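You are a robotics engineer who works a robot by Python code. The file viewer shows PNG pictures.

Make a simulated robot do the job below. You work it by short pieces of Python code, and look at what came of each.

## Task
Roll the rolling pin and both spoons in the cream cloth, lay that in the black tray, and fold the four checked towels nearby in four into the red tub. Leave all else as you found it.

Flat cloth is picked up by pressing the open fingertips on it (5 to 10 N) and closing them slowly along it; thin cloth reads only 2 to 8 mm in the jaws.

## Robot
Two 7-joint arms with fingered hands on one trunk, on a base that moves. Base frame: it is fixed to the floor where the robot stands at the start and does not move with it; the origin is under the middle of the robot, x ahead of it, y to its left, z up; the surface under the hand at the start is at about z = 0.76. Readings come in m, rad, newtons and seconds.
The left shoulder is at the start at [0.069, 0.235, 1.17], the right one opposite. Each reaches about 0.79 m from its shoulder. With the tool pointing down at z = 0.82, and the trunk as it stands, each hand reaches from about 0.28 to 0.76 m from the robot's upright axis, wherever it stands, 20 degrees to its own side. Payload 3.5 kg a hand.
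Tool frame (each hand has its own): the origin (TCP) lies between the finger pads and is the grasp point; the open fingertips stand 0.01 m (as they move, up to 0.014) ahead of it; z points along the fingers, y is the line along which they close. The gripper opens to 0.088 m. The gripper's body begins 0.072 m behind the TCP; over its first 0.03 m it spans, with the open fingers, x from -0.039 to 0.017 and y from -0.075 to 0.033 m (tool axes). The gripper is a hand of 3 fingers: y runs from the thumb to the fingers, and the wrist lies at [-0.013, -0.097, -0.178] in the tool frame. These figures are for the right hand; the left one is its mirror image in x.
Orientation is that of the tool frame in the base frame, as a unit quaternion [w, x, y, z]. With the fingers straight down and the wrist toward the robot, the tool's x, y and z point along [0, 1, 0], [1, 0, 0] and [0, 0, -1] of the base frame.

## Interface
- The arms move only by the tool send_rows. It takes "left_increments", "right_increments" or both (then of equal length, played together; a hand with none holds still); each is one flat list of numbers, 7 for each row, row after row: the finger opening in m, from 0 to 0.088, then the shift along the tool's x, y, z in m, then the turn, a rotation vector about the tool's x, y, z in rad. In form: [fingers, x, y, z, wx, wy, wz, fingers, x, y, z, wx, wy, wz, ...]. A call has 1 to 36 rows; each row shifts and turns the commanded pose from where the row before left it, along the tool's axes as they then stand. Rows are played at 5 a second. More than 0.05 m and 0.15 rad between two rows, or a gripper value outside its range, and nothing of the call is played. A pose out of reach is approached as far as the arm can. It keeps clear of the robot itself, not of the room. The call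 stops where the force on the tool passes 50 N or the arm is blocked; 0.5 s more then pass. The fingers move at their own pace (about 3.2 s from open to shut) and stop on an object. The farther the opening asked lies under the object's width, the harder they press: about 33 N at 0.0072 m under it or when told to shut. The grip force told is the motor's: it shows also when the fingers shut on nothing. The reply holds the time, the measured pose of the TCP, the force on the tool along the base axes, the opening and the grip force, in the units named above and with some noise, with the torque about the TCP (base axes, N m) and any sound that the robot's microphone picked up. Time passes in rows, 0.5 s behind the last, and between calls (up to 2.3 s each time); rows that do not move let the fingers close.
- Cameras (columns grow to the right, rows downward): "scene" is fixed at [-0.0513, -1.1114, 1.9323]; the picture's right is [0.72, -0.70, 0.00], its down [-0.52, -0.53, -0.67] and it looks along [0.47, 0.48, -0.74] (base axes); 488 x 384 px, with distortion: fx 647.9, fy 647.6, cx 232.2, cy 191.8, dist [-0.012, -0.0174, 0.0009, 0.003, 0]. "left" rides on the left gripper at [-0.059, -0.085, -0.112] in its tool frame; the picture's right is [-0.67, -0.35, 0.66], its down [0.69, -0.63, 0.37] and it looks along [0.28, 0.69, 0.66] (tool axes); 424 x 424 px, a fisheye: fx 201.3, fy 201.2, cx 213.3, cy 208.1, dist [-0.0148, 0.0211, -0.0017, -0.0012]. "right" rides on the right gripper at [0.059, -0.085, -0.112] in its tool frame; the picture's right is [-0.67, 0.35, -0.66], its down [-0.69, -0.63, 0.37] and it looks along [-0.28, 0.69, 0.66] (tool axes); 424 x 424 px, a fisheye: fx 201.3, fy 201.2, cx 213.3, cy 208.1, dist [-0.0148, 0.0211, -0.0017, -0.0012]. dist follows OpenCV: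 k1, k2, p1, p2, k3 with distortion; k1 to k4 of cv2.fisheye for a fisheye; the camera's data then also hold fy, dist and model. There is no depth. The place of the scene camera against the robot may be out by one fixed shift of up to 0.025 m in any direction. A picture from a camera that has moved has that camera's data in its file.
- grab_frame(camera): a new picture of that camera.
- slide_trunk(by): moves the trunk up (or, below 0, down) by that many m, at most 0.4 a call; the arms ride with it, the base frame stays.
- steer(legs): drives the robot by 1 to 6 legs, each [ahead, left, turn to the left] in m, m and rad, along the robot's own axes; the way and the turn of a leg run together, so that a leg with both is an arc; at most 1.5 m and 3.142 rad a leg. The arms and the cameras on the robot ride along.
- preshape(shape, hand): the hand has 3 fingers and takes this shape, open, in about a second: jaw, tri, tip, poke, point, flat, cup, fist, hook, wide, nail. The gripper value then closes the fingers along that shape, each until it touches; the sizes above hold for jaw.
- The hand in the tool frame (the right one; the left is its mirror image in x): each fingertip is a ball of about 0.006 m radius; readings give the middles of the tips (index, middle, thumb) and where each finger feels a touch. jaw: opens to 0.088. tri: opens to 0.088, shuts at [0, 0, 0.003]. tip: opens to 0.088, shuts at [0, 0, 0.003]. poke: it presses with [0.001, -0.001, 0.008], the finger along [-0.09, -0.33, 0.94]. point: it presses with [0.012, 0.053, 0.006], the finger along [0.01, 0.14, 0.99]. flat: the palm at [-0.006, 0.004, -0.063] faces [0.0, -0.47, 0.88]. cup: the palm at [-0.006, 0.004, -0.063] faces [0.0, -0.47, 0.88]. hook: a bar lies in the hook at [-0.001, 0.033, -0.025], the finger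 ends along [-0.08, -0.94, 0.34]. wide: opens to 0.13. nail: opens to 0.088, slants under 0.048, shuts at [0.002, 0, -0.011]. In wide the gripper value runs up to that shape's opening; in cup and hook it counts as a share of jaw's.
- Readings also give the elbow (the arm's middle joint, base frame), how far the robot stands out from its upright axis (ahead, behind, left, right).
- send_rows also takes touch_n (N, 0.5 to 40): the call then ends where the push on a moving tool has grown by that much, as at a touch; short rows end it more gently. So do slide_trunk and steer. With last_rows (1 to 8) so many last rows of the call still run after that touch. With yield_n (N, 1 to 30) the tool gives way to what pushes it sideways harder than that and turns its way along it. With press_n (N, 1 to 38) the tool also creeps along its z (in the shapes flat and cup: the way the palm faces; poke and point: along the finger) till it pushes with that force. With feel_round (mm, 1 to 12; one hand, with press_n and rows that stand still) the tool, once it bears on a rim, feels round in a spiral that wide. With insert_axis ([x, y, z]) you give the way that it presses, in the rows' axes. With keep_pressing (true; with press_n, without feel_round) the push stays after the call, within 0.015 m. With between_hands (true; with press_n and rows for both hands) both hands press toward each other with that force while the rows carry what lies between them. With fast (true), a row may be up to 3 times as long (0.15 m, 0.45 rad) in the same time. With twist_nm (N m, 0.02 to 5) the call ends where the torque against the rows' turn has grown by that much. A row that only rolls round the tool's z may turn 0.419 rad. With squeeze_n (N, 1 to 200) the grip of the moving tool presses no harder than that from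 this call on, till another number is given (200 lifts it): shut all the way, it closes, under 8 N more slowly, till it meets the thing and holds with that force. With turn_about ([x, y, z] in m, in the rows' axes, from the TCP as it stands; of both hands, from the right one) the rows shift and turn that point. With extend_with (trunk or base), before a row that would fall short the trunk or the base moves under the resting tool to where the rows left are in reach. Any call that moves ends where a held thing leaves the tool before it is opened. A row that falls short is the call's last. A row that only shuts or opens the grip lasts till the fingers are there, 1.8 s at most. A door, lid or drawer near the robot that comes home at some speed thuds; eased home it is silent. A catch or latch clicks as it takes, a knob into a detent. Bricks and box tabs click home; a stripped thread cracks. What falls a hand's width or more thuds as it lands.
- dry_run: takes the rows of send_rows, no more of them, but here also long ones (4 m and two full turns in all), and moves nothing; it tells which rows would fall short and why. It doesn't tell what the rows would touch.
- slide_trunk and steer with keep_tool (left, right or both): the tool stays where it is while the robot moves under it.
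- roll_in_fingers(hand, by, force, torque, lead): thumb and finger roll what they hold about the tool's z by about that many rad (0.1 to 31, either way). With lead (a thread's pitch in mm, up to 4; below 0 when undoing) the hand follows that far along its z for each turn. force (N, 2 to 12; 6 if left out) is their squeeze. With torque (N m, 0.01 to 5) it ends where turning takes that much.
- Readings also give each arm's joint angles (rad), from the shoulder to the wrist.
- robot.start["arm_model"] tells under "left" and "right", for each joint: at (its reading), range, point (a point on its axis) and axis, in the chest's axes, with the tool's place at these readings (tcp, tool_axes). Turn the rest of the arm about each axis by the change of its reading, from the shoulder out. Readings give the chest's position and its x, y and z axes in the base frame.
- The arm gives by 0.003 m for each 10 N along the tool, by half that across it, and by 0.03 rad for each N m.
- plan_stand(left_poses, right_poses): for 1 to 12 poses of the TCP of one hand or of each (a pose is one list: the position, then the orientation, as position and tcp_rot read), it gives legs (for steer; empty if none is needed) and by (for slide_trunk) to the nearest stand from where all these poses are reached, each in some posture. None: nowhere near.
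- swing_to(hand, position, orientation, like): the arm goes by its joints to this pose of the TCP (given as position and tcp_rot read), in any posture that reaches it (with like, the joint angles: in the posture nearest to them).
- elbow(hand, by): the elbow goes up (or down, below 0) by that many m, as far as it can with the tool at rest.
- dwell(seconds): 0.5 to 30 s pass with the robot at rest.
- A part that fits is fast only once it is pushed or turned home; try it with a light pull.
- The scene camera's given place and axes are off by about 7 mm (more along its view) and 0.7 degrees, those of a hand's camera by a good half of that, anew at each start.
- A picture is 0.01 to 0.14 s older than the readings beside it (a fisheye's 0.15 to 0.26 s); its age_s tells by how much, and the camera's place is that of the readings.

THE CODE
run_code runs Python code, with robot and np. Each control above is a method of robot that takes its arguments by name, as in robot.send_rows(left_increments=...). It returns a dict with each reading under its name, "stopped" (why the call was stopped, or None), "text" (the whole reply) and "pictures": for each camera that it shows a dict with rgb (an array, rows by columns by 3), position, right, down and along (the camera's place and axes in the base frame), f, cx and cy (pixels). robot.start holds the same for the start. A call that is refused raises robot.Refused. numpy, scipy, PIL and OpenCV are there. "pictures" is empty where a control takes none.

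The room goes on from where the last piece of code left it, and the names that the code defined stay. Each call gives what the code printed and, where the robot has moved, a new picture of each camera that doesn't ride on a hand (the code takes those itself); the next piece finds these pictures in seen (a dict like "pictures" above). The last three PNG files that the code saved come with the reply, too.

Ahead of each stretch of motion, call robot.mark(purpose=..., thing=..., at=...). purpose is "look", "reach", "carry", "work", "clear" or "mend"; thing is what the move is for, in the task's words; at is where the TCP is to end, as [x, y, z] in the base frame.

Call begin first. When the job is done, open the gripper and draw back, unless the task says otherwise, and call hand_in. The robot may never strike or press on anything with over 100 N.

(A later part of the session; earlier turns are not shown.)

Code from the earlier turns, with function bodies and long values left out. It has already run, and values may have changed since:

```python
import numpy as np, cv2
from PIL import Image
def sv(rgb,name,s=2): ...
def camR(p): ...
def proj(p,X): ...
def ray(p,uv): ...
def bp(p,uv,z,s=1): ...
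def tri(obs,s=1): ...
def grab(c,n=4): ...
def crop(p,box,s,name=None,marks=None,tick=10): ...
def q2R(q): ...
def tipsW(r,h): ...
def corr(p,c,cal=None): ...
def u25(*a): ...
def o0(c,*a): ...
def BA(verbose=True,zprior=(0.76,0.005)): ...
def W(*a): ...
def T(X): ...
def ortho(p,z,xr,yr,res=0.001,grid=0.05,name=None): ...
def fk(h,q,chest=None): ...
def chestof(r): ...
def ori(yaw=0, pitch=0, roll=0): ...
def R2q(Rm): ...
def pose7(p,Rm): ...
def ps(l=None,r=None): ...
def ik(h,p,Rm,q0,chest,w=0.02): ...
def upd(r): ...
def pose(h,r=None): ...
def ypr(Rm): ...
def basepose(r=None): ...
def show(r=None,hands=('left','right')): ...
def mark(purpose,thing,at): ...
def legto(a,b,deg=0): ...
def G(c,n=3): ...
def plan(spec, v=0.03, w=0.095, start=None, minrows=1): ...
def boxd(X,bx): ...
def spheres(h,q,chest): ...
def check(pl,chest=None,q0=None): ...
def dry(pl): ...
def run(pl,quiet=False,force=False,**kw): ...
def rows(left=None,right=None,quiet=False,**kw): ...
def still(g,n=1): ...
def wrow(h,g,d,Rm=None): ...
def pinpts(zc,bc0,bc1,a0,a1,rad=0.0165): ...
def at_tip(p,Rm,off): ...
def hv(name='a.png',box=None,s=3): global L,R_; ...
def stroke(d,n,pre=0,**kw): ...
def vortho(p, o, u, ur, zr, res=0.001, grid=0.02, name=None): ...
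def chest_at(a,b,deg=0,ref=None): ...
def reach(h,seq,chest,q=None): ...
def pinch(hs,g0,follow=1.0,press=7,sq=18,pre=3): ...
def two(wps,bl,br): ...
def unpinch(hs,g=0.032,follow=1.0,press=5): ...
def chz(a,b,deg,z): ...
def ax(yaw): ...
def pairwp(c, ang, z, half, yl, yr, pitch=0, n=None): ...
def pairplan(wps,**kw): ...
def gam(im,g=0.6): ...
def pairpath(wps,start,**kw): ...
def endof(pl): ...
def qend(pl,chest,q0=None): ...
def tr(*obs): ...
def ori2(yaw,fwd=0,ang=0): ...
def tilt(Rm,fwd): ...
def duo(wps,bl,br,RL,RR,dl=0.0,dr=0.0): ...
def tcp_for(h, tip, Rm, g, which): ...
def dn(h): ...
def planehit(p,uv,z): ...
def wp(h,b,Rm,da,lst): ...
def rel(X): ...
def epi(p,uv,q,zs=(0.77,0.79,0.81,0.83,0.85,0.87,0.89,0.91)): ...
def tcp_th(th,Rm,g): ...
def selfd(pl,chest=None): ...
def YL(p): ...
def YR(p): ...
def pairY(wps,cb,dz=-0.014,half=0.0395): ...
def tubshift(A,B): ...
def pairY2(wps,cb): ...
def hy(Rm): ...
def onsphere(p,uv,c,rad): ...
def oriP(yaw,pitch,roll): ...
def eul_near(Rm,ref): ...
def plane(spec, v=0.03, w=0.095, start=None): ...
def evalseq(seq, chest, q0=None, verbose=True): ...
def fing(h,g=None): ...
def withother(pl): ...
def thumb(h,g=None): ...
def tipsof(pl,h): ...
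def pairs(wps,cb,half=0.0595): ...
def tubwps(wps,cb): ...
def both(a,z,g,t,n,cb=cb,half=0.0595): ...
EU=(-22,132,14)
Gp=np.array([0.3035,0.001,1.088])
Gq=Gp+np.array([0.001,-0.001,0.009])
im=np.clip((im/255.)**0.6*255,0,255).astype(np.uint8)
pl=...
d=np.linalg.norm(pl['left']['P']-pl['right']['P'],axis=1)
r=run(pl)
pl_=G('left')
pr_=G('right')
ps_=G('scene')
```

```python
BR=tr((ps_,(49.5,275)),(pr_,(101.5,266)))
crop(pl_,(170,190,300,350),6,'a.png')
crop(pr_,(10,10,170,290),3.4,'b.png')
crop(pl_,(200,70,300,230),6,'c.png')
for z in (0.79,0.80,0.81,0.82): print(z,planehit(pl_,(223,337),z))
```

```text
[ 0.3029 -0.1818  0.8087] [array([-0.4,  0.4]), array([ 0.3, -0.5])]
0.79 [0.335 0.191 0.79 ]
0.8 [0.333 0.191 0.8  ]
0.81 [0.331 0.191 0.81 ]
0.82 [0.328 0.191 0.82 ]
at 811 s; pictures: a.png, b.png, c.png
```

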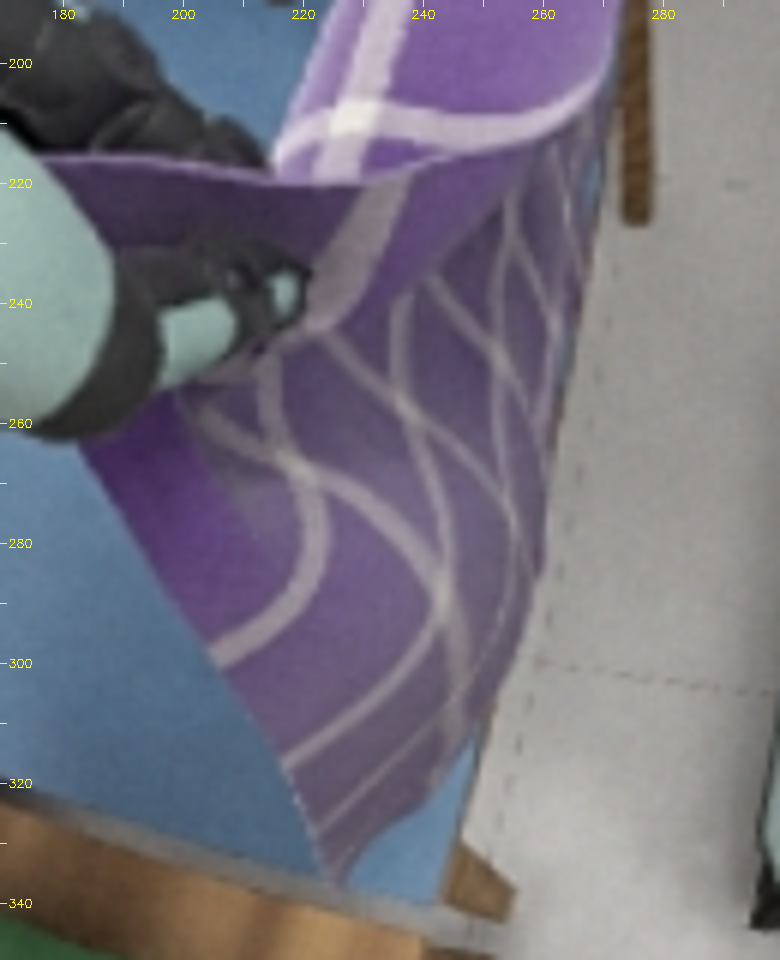

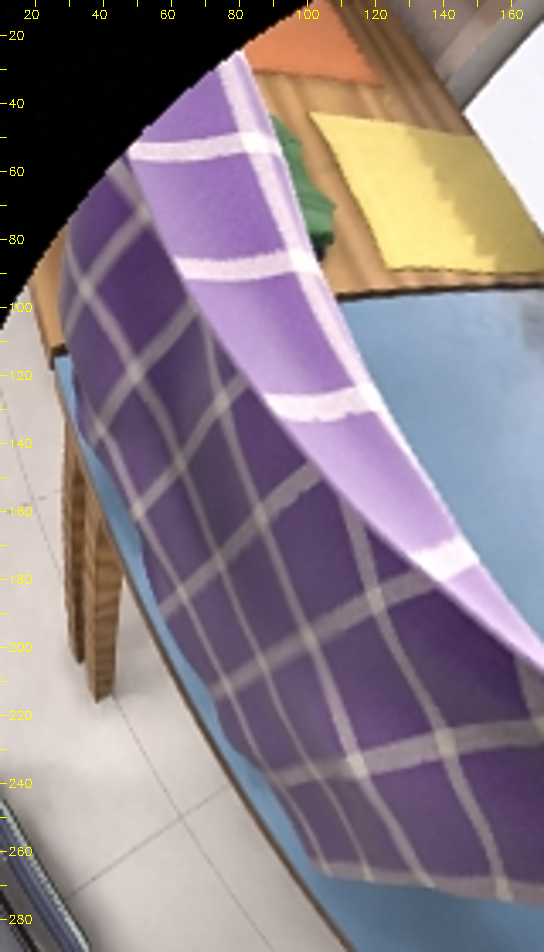

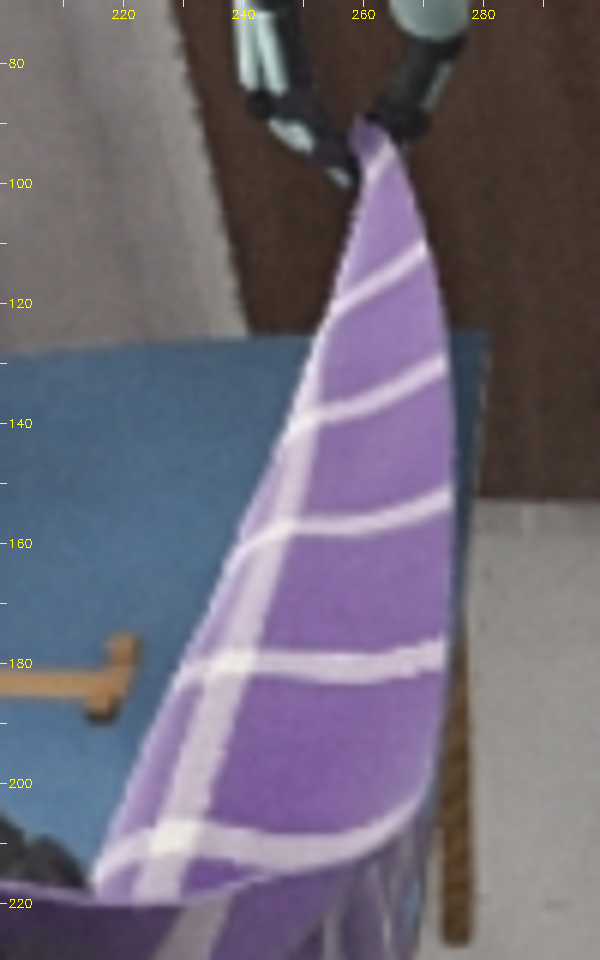

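```python
E=[tr((pl_,a),(pr_,b)) for a,b in [((270.5,110),(131,176)),((273,129),(88,127)),((274,151),(62,88)),((273,177),(48,54))]]
print([np.round(np.linalg.norm(E[i+1]-E[i]),4) for i in range(3)])
F=[tr((pl_,a),(pr_,b)) for a,b in [((249,139),(118,126.5)),((246,157),(99,87)),((237,180),(87,51))]]
print([np.round(np.linalg.norm(F[i+1]-E[i+2]),4) for i in range(2)])
print('grid')
for a,b in [((243.5,290),(35,95)),((255,277),(49,119)),((255,277),(35,95)),((237.5,258),(52,71)),((253,250),(49,119)),((253,250),(70,103))]:
    tr((pl_,a),(pr_,b))
```

```text
[ 0.2821 -0.1188  1.0623] [array([0.1, 0.1]), array([ 0.3, -0.2])]
[ 0.2754 -0.0708  1.0519] [array([0.1, 0.1]), array([ 0.2, -0.1])]
[ 0.2708 -0.0235  1.0449] [array([-0.1,  0. ]), array([-0.1,  0. ])]
[0.2679 0.0252 1.0433] [array([-0.6, -0.2]), array([-0.7,  0.2])]
[np.float64(0.0495), np.float64(0.0481), np.float64(0.0488)]
[ 0.3127 -0.067   1.0365] [array([0.6, 0.4]), array([ 1.2, -0.5])]
[ 0.3096 -0.0201  1.0375] [array([-0.5, -0.3]), array([-0.8,  0.3])]
[0.31   0.0304 1.0418] [array([-1.1, -0.6]), array([-1.4,  0.4])]
[np.float64(0.0397), np.float64(0.0424)]
grid
[0.2979 0.1148 0.8973] [array([2.1, 0.7]), array([ 2. , -0.6])]
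[0.304  0.0782 0.8706] [array([-5.6, -2.3]), array([-5.8,  1.5])]
[0.2872 0.0965 0.916 ] [array([-0.8, -0.2]), array([-0.7,  0.2])]
[0.3058 0.092  0.964 ] [array([0.2, 0.1]), array([ 0.2, -0. ])]
[0.3009 0.0495 0.9091] [array([-0.2, -0. ]), array([-0.2,  0.1])]
[0.3136 0.0538 0.9304] [array([-10.3,  -5.3]), array([-11.7,   2.5])]
at 811 s; pictures: none, as the robot has not moved
```

```python
for e in [(0,0,-60),(-10,0,-60),(-20,0,-55),(-30,0,-50),(-20,0,-70),(-35,0,-60),(-20,15,-55),(-10,20,-60)]:
    pl=plane({'left':[((0.265,0.127,1.04),e,0),((0.26,0.127,0.975),e,0),((0.33,0.127,0.95),e,0),((0.40,0.127,0.905),e,0),((0.46,0.127,0.87),e,0)]})
    print(e,end=' ')
    check(pl)
```

```text
(0, 0, -60) left rows 21 ikerr 0.0001 q [ 1.24  0.94 -1.93  1.31  1.03  0.56  1.45] {}
(-10, 0, -60) left rows 20 ikerr 0.0000 q [ 0.78  0.83 -1.    1.12  2.77 -0.68 -0.25] {}
(-20, 0, -55) left rows 18 ikerr 0.0000 q [ 0.9   0.79 -1.09  0.97  2.81 -0.9  -0.27] {}
(-30, 0, -50) left rows 16 ikerr 0.0000 q [ 0.98  0.72 -1.11  0.8   2.81 -1.13 -0.28] {}
(-20, 0, -70) left rows 20 ikerr 0.0001 q [ 0.82  0.57 -0.71  0.62  2.81 -1.32 -0.15] {'shirts': (0.042, 'wrist', 20)}
(-35, 0, -60) left rows 17 ikerr 0.0043 q [ 1.06  0.44 -0.78  0.2   2.81 -1.67 -0.23] {}
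(-20, 15, -55) left rows 18 ikerr 0.0000 q [ 0.74  0.72 -0.82  0.97  2.81 -0.93 -0.56] {}
(-10, 20, -60) left rows 20 ikerr 0.0000 q [ 0.59  0.68 -0.65  1.07  2.78 -0.79 -0.68] {'shirts': (0.039, 'wrist', 20)}
at 811 s; pictures: none, as the robot has not moved
```

```python
EL=(-12,0,-58); ER=(10,0,-4)
pl=plane({'left':[((0.268,0.122,1.045),(-28,0,-46),0),((0.258,0.119,0.985),EL,0)],
          'right':[((0.268,-0.197,1.052),(12,0,-5),0),((0.258,-0.202,0.997),ER,0)]},v=0.02,w=0.09)
print(np.round(np.linalg.norm(pl['left']['P']-pl['right']['P'],axis=1),3))
print(dry(pl)); check(pl)
mark('work','purple checked towel',(0.258,0.119,0.985))
r=run(pl)
pl_=G('left'); pr_=G('right'); ps_=G('scene')
crop(pl_,(0,0,424,424),2,'a.png')
crop(pr_,(0,0,424,424),2,'b.png')
crop(ps_,(0,60,200,384),3,'c.png')
```

```text
[0.313 0.314 0.315 0.316 0.317 0.318 0.319 0.32  0.321 0.321 0.321]
right hand would fall short: row 6, 7, 8 (row 6: joint 4, 6 at its end (1 is at the shoulder); short by 0.008 m and 0.017 rad; the last pose is in reach with the trunk moved by 0.05 m; with extend_with the robot looks for a place from which the rows are in reach)
left rows 10 ikerr 0.0000 q [ 0.59  1.52 -1.05  2.25  2.54 -0.1  -0.13] {}
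right rows 10 ikerr 0.0154 q [ 2.35  0.8  -2.52  2.46  0.86 -0.91  2.54] {}
NOT RUN: right hand would fall short: row 6, 7, 8 (row 6: joint 4, 6 at its end (1 is at the shoulder); short by 0.008 m and 0.017 rad; the last pose is in reach with the trunk moved by 0.05 m; with extend_with the robot looks for a place from which the rows are in reach)
Traceback (most recent call last):
  File "code359", line 7, in <module>
    r=run(pl)
  File "code11", line 72, in run
    if 'every row is in reach' not in t: print('NOT RUN:',t); raise Exception('out of reach')
                                                              ^^^^^^^^^^^^^^^^^^^^^^^^^^^^^^^
Exception: out of reach
at 811 s; pictures: scene
```

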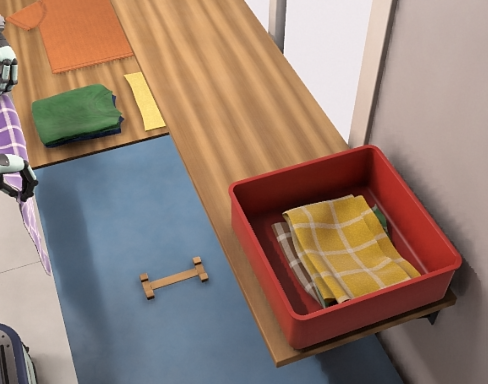

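```python
for ER in [(14,-12,0),(20,-10,6),(25,-8,10),(30,-5,14)]:
    pl=plane({'left':[((0.268,0.122,1.045),(-28,0,-46),0),((0.258,0.119,0.985),EL,0)],
          'right':[((0.268,-0.197,1.052),ER,0),((0.258,-0.202,0.997),ER,0)]},v=0.02,w=0.09)
    t=dry(pl); print(ER,t[:80])
    if 'every row' in t: break
check(pl)
mark('work','purple checked towel',(0.258,0.119,0.985))
r=run(pl)
pl_=G('left'); pr_=G('right'); ps_=G('scene')
crop(pl_,(0,0,424,424),2,'a.png')
crop(pr_,(0,0,424,424),2,'b.png')
crop(ps_,(0,60,200,384),3,'c.png')
```

```text
(14, -12, 0) every row is in reach
left rows 10 ikerr 0.0000 q [ 0.59  1.52 -1.05  2.25  2.54 -0.1  -0.13] {}
right rows 10 ikerr 0.0000 q [ 1.69  1.26 -1.74  2.45  1.39 -1.27  1.83] {}
t=813.9 stopped: None base [-0.098 -0.045  0.036] chest [-0.102 -0.045  1.214] trunk [-0.29, 0.165]
  left [0.2577 0.1186 0.985 ] ypr [-12.   -0.1 -58.2] gap 0.0 gF 20.5 F [-1.6  1.7 -1.9] elb [0.024 0.486 1.197] q [ 0.58  1.52 -1.04  2.26  2.62 -0.11 -0.22]
  right [ 0.2575 -0.2016  0.9977] ypr [ 14.1 -12.1  -0. ] gap 0.0046 gF 20.3 F [ 3.   1.3 -0.2] elb [ 0.162 -0.49   1.306] q [ 1.7   1.25 -1.74  2.46  1.4  -1.28  1.85]
  > left joints allow a turn about the tool's z of: [1.571, 0.0]
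  > right joints allow a turn about the tool's z of: [1.92, -2.269]
at 814 s; pictures: scene, a.png, b.png, c.png
```

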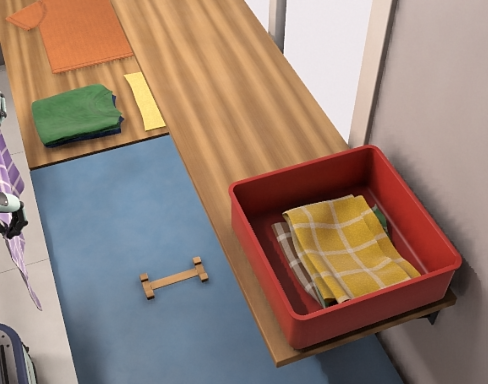

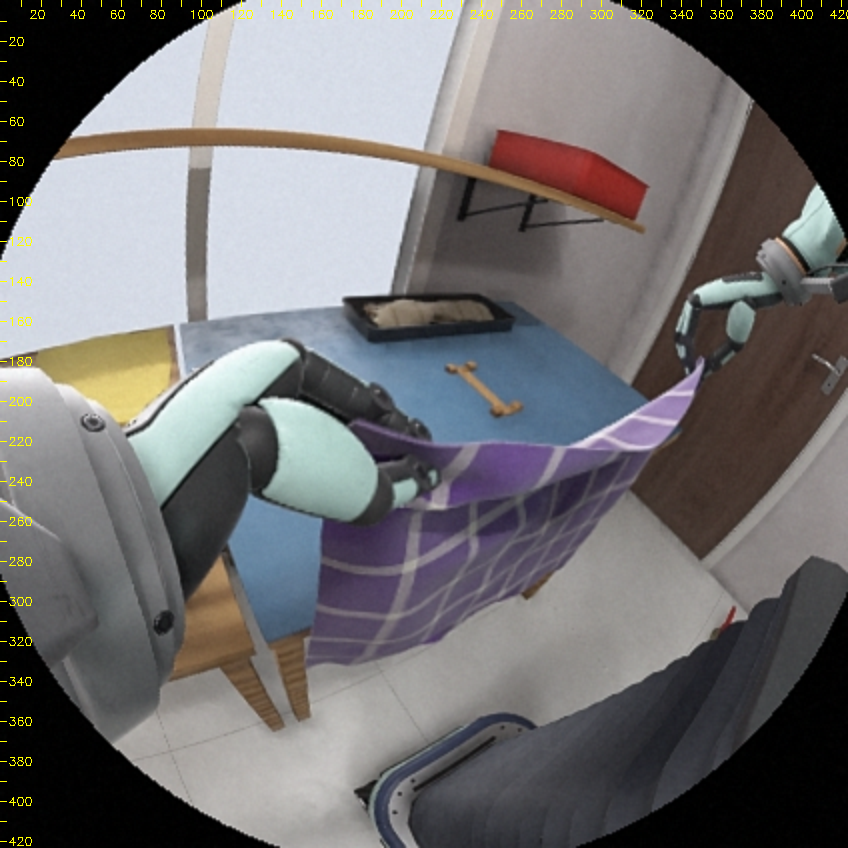

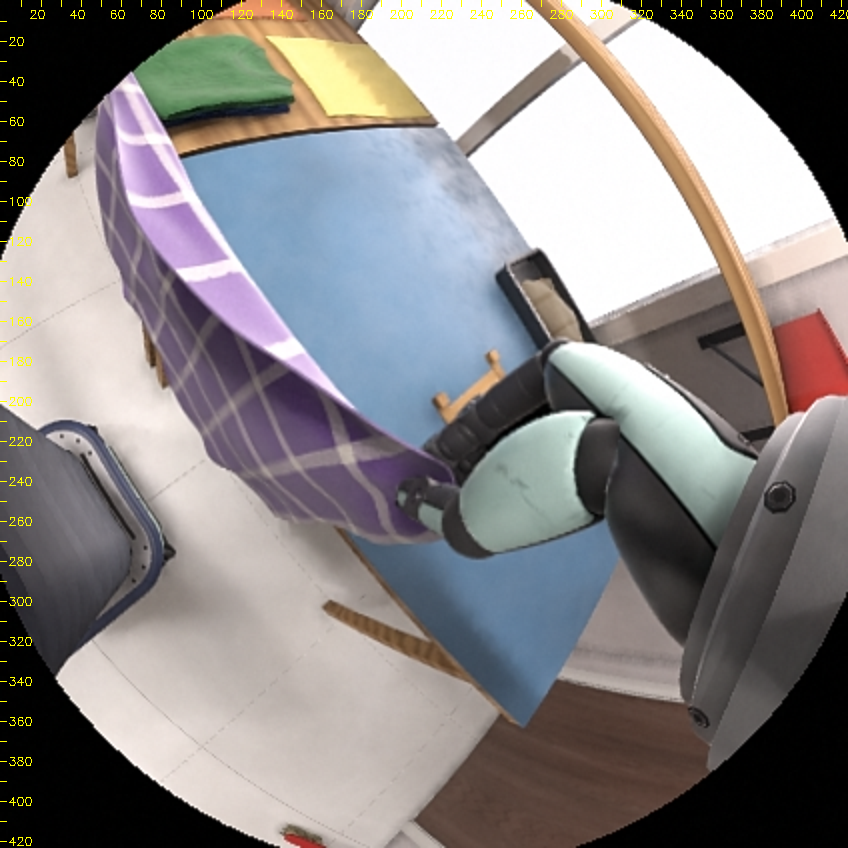

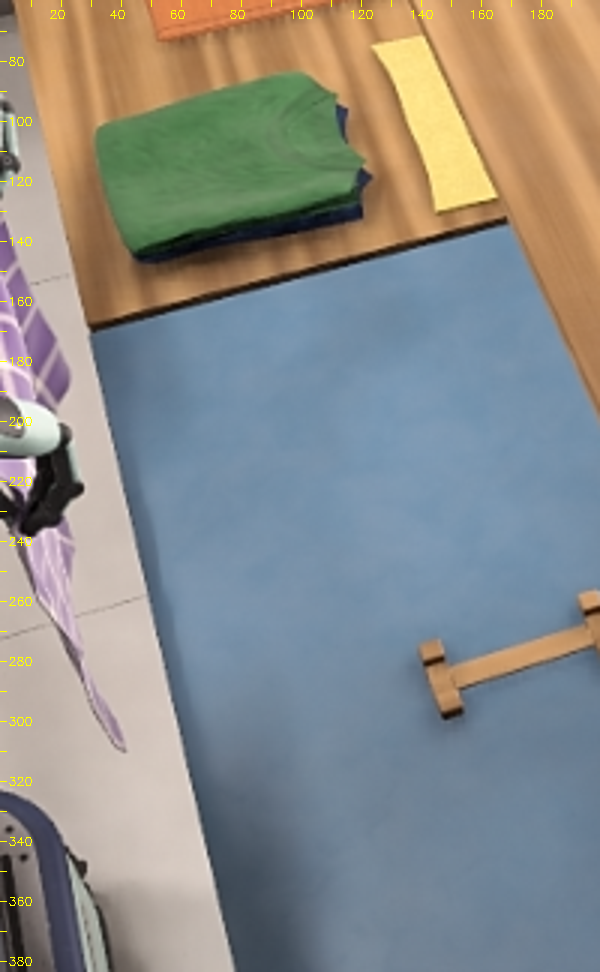

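```python
BL=tr((pl_,(152,332)),(ps_,(24,185.5)))
BR=tr((ps_,(41.5,310)),(pr_,(139,259)))
print(proj(pl_,W(BR)), np.linalg.norm(BL-BR))
crop(pl_,(140,180,360,350),4.5,'a.png',marks=[proj(pl_,W(BR)),proj(pl_,W(BL))])
```

```text
[0.2803 0.1649 0.736 ] [array([-1.1, -1.4]), array([-1.1,  0.8])]
[ 0.2662 -0.2164  0.7454] [array([-0.6,  0.5]), array([ 0.4, -0.7])]
[294.4602 263.5821] 0.3816406013890936
at 814 s; pictures: a.png
```

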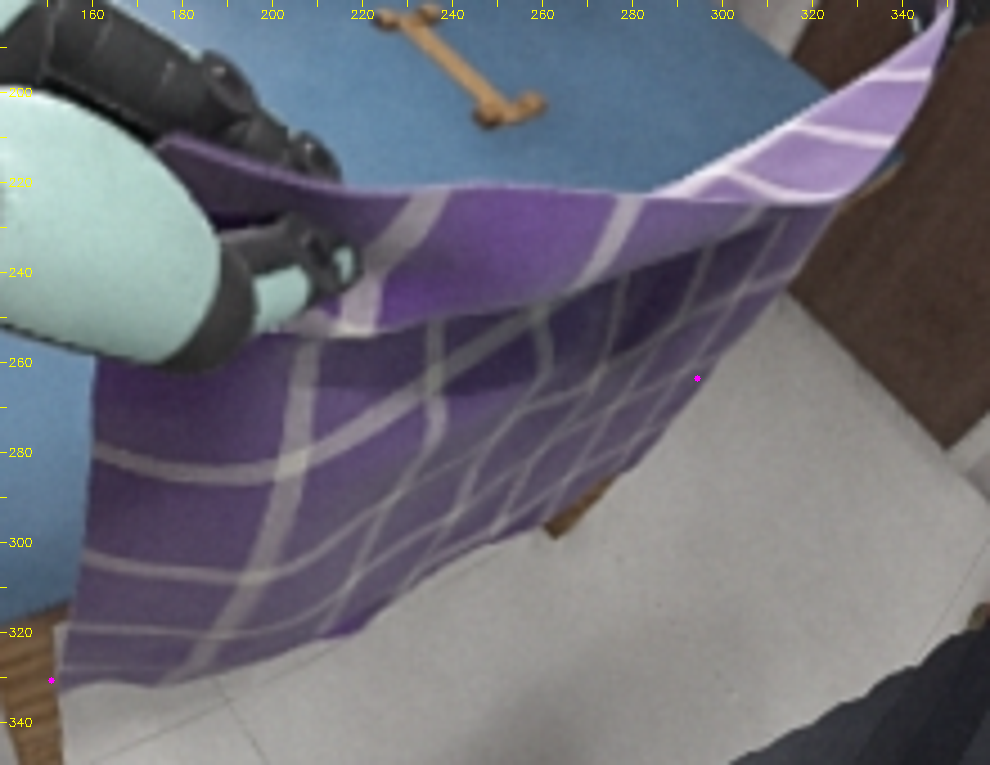

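```python
RLp=ori(-12,0,-58); RRp=ori(12,0,0)
sp={'left':[((0.278,0.119,0.953),tilt(RLp,0),0),((0.335,0.119,0.93),tilt(RLp,0),0),((0.40,0.119,0.90),tilt(RLp,2),0),((0.447,0.119,0.875),tilt(RLp,4),0)],
    'right':[((0.279,-0.202,0.957),tilt(RRp,-10),0),((0.337,-0.202,0.932),tilt(RRp,-6),0),((0.402,-0.202,0.902),tilt(RRp,0),0),((0.450,-0.202,0.877),tilt(RRp,4),0)]}
pl=plan(sp,v=0.018)
print(dry(pl)); check(pl)
mark('work','purple checked towel',(0.447,0.119,0.875))
r=run(pl)
pl_=G('left'); pr_=G('right'); ps_=G('scene')
crop(pl_,(0,0,424,424),2,'a.png')
crop(pr_,(0,0,424,424),2,'b.png')
crop(ps_,(0,100,200,384),3.4,'c.png')
```

```text
every row is in reach
left rows 14 ikerr 0.0000 q [ 0.76  0.87 -1.    1.23  2.73 -0.61 -0.33] {}
right rows 14 ikerr 0.0000 q [ 1.36  0.92 -1.71  1.71  0.8  -0.88  1.69] {}
t=818.6 stopped: None base [-0.098 -0.045  0.036] chest [-0.1   -0.045  1.214] trunk [-0.29, 0.165]
  left [0.4469 0.1193 0.8746] ypr [-11.8   3.8 -57.2] gap 0.0 gF 20.5 F [-0.3  0.1  0.3] elb [0.117 0.379 1.046] q [ 0.66  0.81 -0.79  1.25  2.46 -0.68 -0.13]
  right [ 0.4503 -0.2028  0.8766] ypr [12.   3.8 -0.8] gap 0.0043 gF 20.3 F [ 0.5  0.4 -1.4] elb [ 0.211 -0.444  1.198] q [ 1.36  0.93 -1.7   1.73  0.81 -0.9   1.7 ]
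  > left joints allow a turn about the tool's z of: [0.698, -2.269]
  > right joints allow a turn about the tool's z of: [1.222, -2.269]
at 819 s; pictures: scene, a.png, b.png, c.png
```

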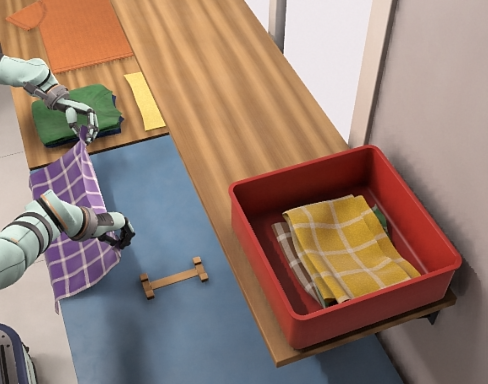

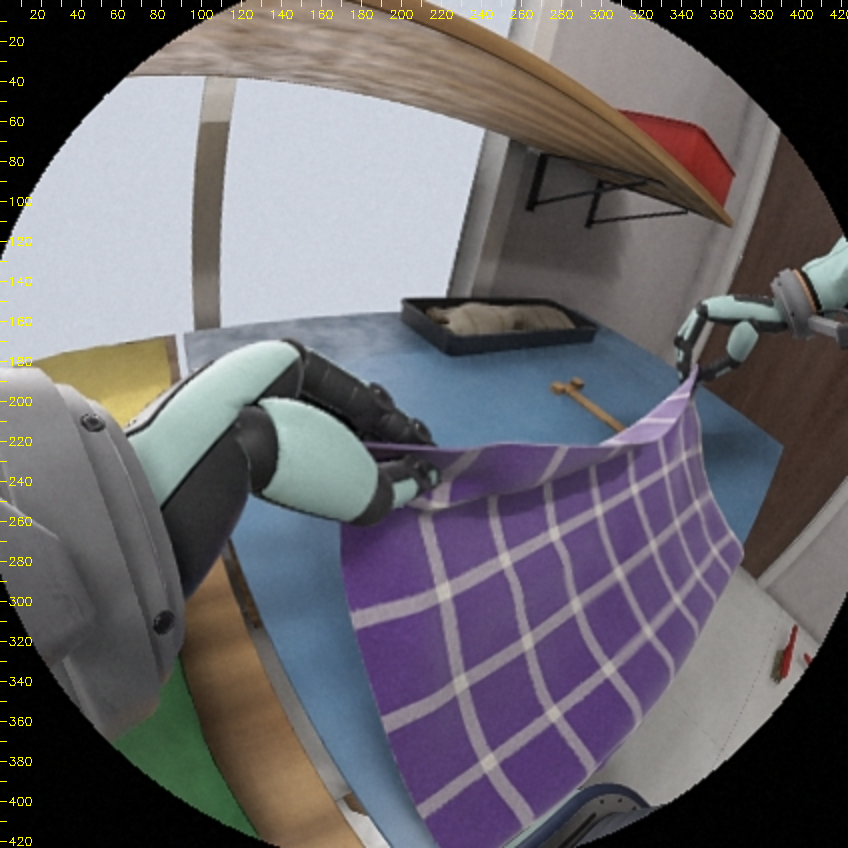

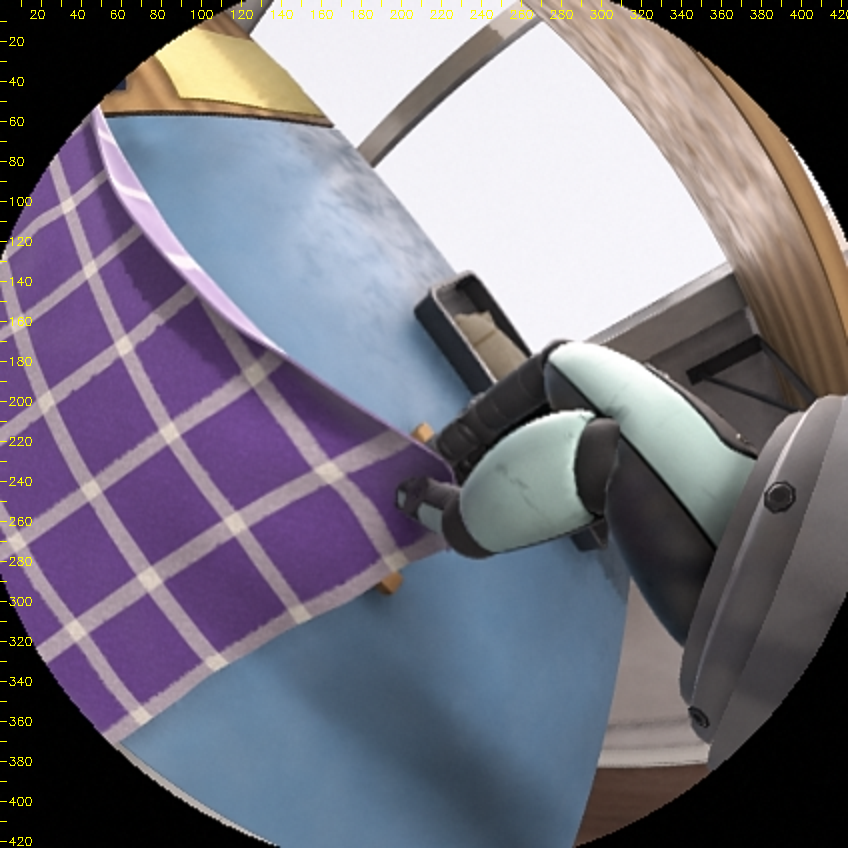

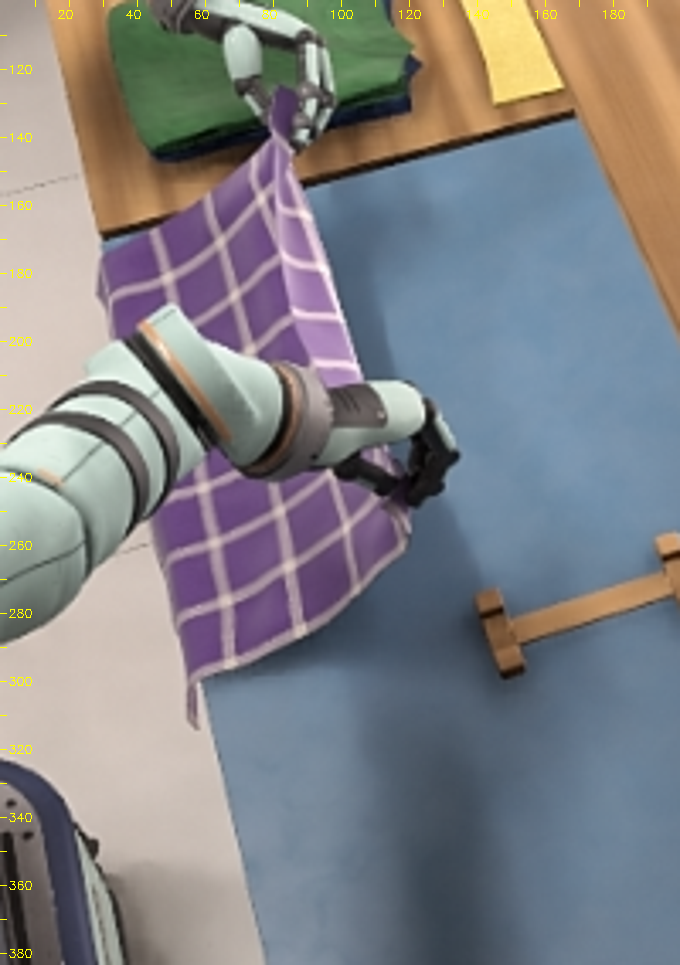

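```python
def rayhit_b(p,uv,b):
    X0=planehit(p,uv,0.70); X1=planehit(p,uv,0.80); X0=np.array(X0,float); X1=np.array(X1,float)
    t=(b-X0[1])/(X1[1]-X0[1]); return X0+t*(X1-X0)
S=[tr((pr_,a),(ps_,b)) for a,b in [((197,280),(116.5,261)),((150,306),(104,273.5)),((107,330),(88,285.5)),((70,357),(67.5,294))]]
print([np.round(np.linalg.norm(S[i+1]-S[i]),4) for i in range(3)])
for b in (-0.215,-0.222,-0.23): print(rayhit_b(ps_,(57,314),b))
print('edge',planehit(ps_,(59,299.5),0.761),planehit(ps_,(31,170),0.761),planehit(pr_,(60,372),0.761))
S2=[tr((pl_,a),(ps_,b)) for a,b in [((177,308),(73,147.5)),((192,362),(60,158)),((210,408),(45,167))]]
print([np.round(np.linalg.norm(S2[i+1]-S2[i]),4) for i in range(2)])
for b in (0.16,0.17): print(rayhit_b(ps_,(28,186),b))
crop(ps_,(20,140,130,330),6,'c.png')
```

```text
[ 0.4431 -0.2257  0.8518] [array([-1. ,  2.5]), array([ 0.7, -0.8])]
[ 0.4121 -0.2213  0.8155] [array([-0.6,  1. ]), array([ 0.5, -0.3])]
[ 0.3736 -0.2161  0.7831] [array([-0.2,  0.3]), array([ 0.2, -0. ])]
[ 0.3279 -0.2119  0.7688] [array([ 0.1, -0.1]), array([-0. ,  0.1])]
[np.float64(0.048), np.float64(0.0506), np.float64(0.0481)]
[ 0.2941 -0.215   0.7132]
[ 0.2949 -0.222   0.7235]
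[ 0.2958 -0.23    0.7353]
edge [ 0.308 -0.214  0.761] [0.31  0.188 0.761] [ 0.307 -0.217  0.761]
[0.424  0.1564 0.8307] [array([2. , 2.1]), array([ 0.8, -0.6])]
[0.3853 0.1629 0.8002] [array([-0.1, -0.3]), array([-0.1,  0.1])]
[0.3423 0.169  0.7779] [array([-1.4, -2.4]), array([-1.1,  0.2])]
[np.float64(0.0497), np.float64(0.0488)]
[0.2924 0.16   0.7376]
[0.2915 0.17   0.7277]
at 819 s; pictures: c.png
```

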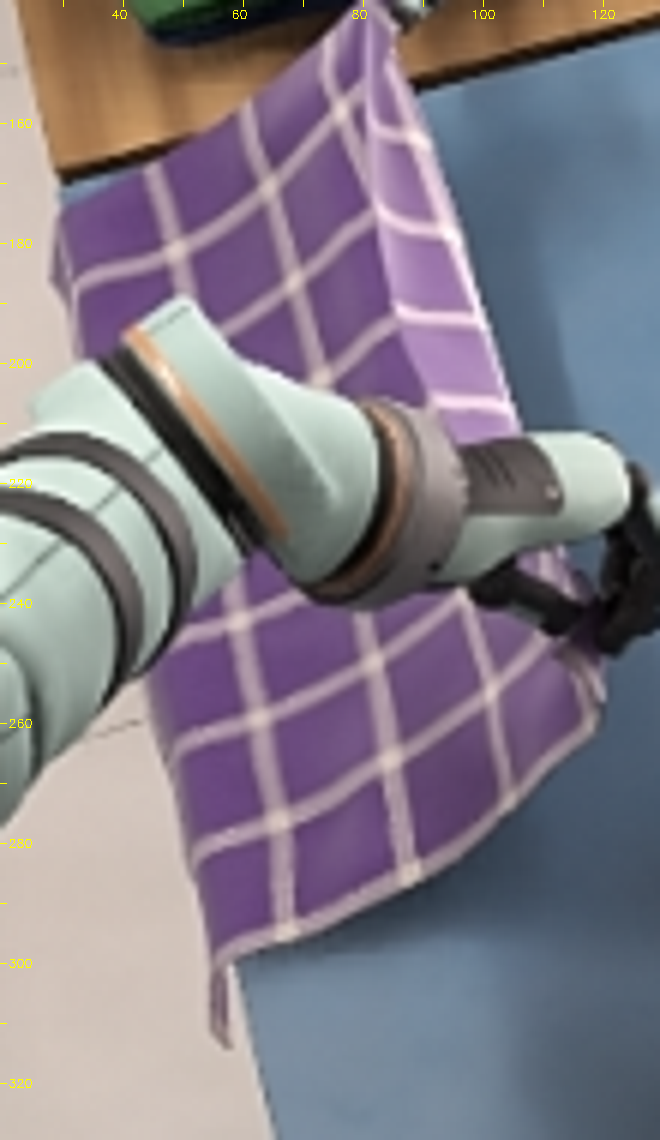

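```python
sp={'left':[((0.457,0.121,0.871),tilt(RLp,6),0,3),((0.460,0.122,0.857),tilt(RLp,8),0,2)],
    'right':[((0.475,-0.200,0.871),tilt(RRp,6),0,3),((0.479,-0.199,0.857),tilt(RRp,8),0,2)]}
pl=plan(sp,v=0.012)
mark('work','purple checked towel',(0.46,0.122,0.857))
r=run(pl)
pl_=G('left'); pr_=G('right'); ps_=G('scene')
crop(pl_,(100,124,424,424),2.6,'a.png')
crop(pr_,(0,100,300,424),2.6,'b.png')
crop(ps_,(20,140,150,330),5,'c.png')
```

```text
t=820.2 stopped: None base [-0.098 -0.045  0.036] chest [-0.1   -0.045  1.214] trunk [-0.29, 0.165]
  left [0.46   0.1216 0.8569] ypr [-12.3   7.5 -56.3] gap 0.0 gF 19.8 F [-0.2 -0.8  0.4] elb [0.119 0.354 1.024] q [ 0.63  0.7  -0.66  1.1   2.43 -0.79 -0.24]
  right [ 0.4794 -0.1987  0.8577] ypr [12.1  8.1 -1.7] gap 0.0043 gF 20.2 F [ 0.1  0.  -0.3] elb [ 0.215 -0.431  1.171] q [ 1.29  0.86 -1.66  1.59  0.66 -0.85  1.71]
  > left joints allow a turn about the tool's z of: [0.524, -2.269]
  > right joints allow a turn about the tool's z of: [1.396, -1.92]
at 820 s; pictures: scene, a.png, b.png, c.png
```

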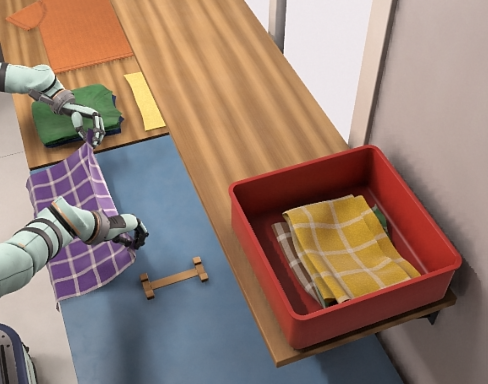

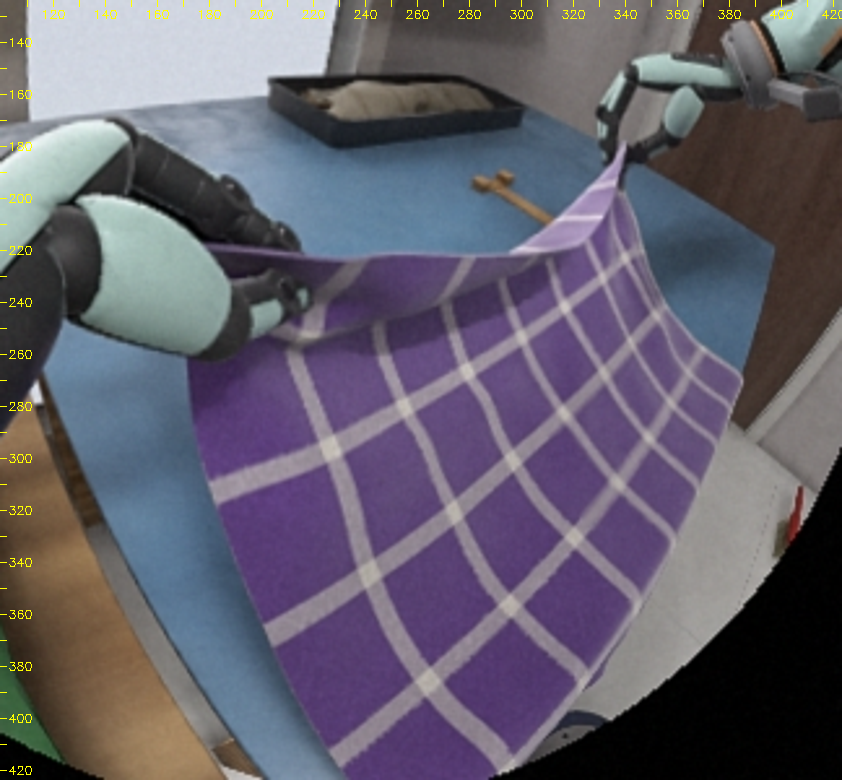

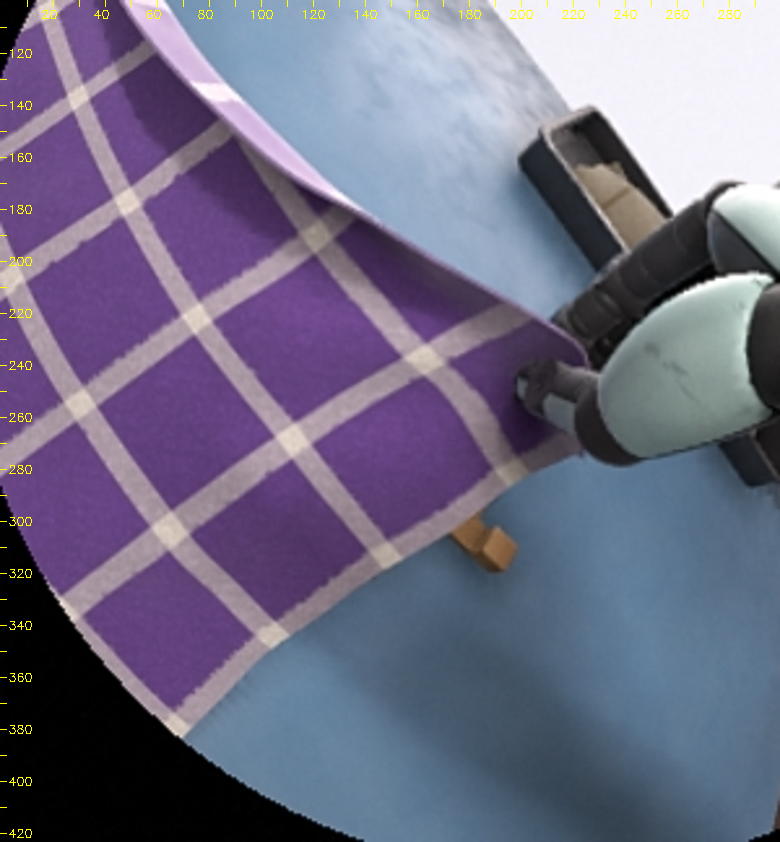

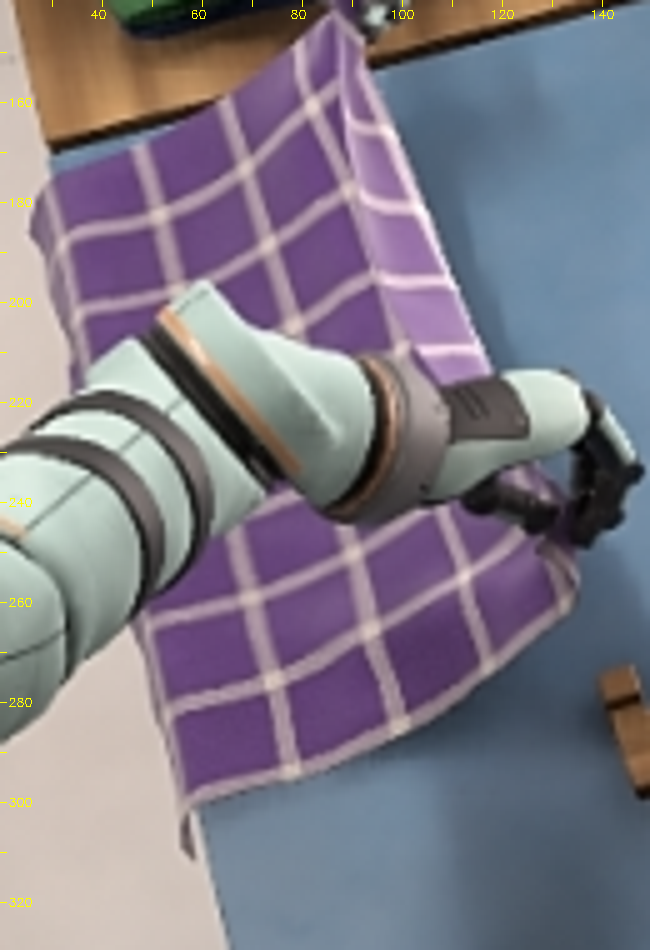

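```python
S=[tr((pr_,a),(ps_,b)) for a,b in [((148,312),(117.5,272.5)),((104,344),(99.5,284.5)),((68,378),(78,293.5))]]
S2=[tr((pl_,a),(ps_,b)) for a,b in [((181,313),(79,149.5)),((203,368),(64.5,159)),((229,415),(47.5,168.5))]]
for uv in [(57,300),(29,176.5),(78,293.5),(47.5,168.5)]: print(uv,planehit(ps_,uv,0.765))
for b in (-0.215,-0.222): print(rayhit_b(ps_,(57.5,311),b))
for b in (0.16,0.17): print(rayhit_b(ps_,(25.5,185),b))
for uv in [(296,417),(324,383),(344,355),(358,331),(384,269)]: print(uv,planehit(pl_,uv,0.765))
```

```text
[ 0.4387 -0.2169  0.7991] [array([-0.1,  0.3]), array([ 0.1, -0. ])]
[ 0.3964 -0.2143  0.7723] [array([0., 0.]), array([0., 0.])]
[ 0.3496 -0.2135  0.7618] [array([-0.6,  0.7]), array([ 0.4, -0. ])]
[0.4351 0.1597 0.8156] [array([0.5, 0.4]), array([ 0.2, -0.1])]
[0.394  0.1639 0.7921] [array([-1. , -1.3]), array([-0.5,  0.3])]
[0.3485 0.1663 0.7732] [array([-0.8, -1.2]), array([-0.5,  0.1])]
(57, 300) [ 0.304 -0.216  0.765]
(29, 176.5) [0.302 0.163 0.765]
(78, 293.5) [ 0.349 -0.216  0.765]
(47.5, 168.5) [0.349 0.175 0.765]
[ 0.2971 -0.215   0.7235]
[ 0.298  -0.222   0.7338]
[0.2878 0.16   0.7426]
[0.2869 0.17   0.7327]
(296, 417) [0.303 0.121 0.765]
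(324, 383) [0.305 0.074 0.765]
(344, 355) [0.305 0.029 0.765]
(358, 331) [ 0.306 -0.017  0.765]
(384, 269) [ 0.312 -0.205  0.765]
at 820 s; pictures: none, as the robot has not moved
```

```python
def fold1(EL1,ER1,aend=0.287):
    e0L=np.array([-12.3,7.5,-56.3]); e0R=np.array([12.1,8.1,-1.7])
    path=[(0.44,0.853,0.12),(0.40,0.857,0.32),(0.355,0.845,0.56),(0.32,0.818,0.8),(0.298,0.792,0.95),(aend,0.779,1.0)]
    L=[];Rr=[]
    for i,(a,z,s) in enumerate(path):
        off=0.008*(1-s)
        L.append(((a-off,0.122+0.008*s,z),tuple(e0L+(np.array(EL1)-e0L)*s),0))
        Rr.append(((a+off,-0.199+0.011*s,z),tuple(e0R+(np.array(ER1)-e0R)*s),0))
    return plane({'left':L,'right':Rr},v=0.014)
for EL1 in [(-70,25,-8),(-55,25,-20),(-45,25,-30)]:
    print(EL1,np.round(ori(*EL1).T,2).tolist())
    pl=fold1(EL1,(25,28,0)); print(dry(pl)[:150]); check(pl)
```

```text
(-70, 25, -8) [[0.95, 0.28, -0.13], [0.31, -0.85, 0.42], [0.01, -0.44, -0.9]]
every row is in reach
left rows 16 ikerr 0.0000 q [ 0.25  0.78 -0.58  1.53  2.21 -0.99 -1.12] {'shirts': (0.032, 'wrist', 16)}
right rows 16 ikerr 0.0000 q [ 0.68  0.97 -1.63  1.96 -0.52 -1.06  2.25] {}
(-55, 25, -20) [[0.85, 0.42, -0.31], [0.52, -0.74, 0.42], [-0.05, -0.52, -0.85]]
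every row is in reach
left rows 16 ikerr 0.0000 q [ 0.22  0.77 -0.57  1.52  2.24 -0.92 -0.97] {'shirts': (0.03, 'wrist', 16)}
right rows 16 ikerr 0.0000 q [ 0.68  0.97 -1.63  1.96 -0.52 -1.06  2.25] {}
(-45, 25, -30) [[0.76, 0.46, -0.45], [0.64, -0.64, 0.42], [-0.09, -0.61, -0.78]]
every row is in reach
left rows 16 ikerr 0.0000 q [ 0.19  0.74 -0.53  1.47  2.33 -0.93 -0.9 ] {'table': (0.048, 'wrist', 16), 'shirts': (0.026, 'wrist', 15)}
right rows 16 ikerr 0.0000 q [ 0.68  0.97 -1.63  1.96 -0.52 -1.06  2.25] {}
at 821 s; pictures: scene
```

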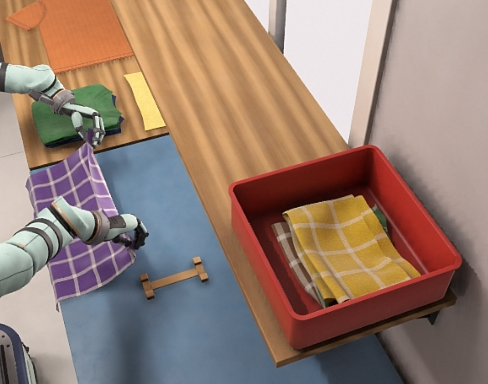

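```python
pl=fold1((-60,20,-16),(25,26,2)); print(dry(pl)[:150]); check(pl)
mark('work','purple checked towel',(0.287,0.13,0.779))
r=run(pl)
pl_=G('left'); pr_=G('right'); ps_=G('scene')
crop(pl_,(0,0,424,424),2,'a.png')
crop(pr_,(0,0,424,424),2,'b.png')
crop(ps_,(0,140,150,340),5,'c.png')
```

```text
every row is in reach
left rows 16 ikerr 0.0000 q [ 0.29  0.84 -0.66  1.57  2.14 -0.88 -0.89] {'shirts': (0.034, 'wrist', 16)}
right rows 16 ikerr 0.0000 q [ 0.68  0.99 -1.61  1.96 -0.5  -0.98  2.22] {}
t=824.3 stopped: None base [-0.098 -0.045  0.036] chest [-0.102 -0.045  1.214] trunk [-0.29, 0.165]
  left [0.2875 0.1294 0.7781] ypr [-59.8  20.4 -15.7] gap 0.0 gF 20.5 F [-1.2  1.3 -0.1] elb [0.019 0.401 1.006] q [ 0.28  0.83 -0.65  1.57  2.14 -0.88 -0.9 ]
  right [ 0.2864 -0.1884  0.7789] ypr [24.9 25.7  2.2] gap 0.0041 gF 19.5 F [1.2 2.5 1.6] elb [ 0.1   -0.502  1.068] q [ 0.69  0.99 -1.62  1.97 -0.48 -1.    2.22]
  > left joints allow a turn about the tool's z of: [3.491, -0.349]
  > right joints allow a turn about the tool's z of: [2.269, -2.269]
at 824 s; pictures: scene, a.png, b.png, c.png
```

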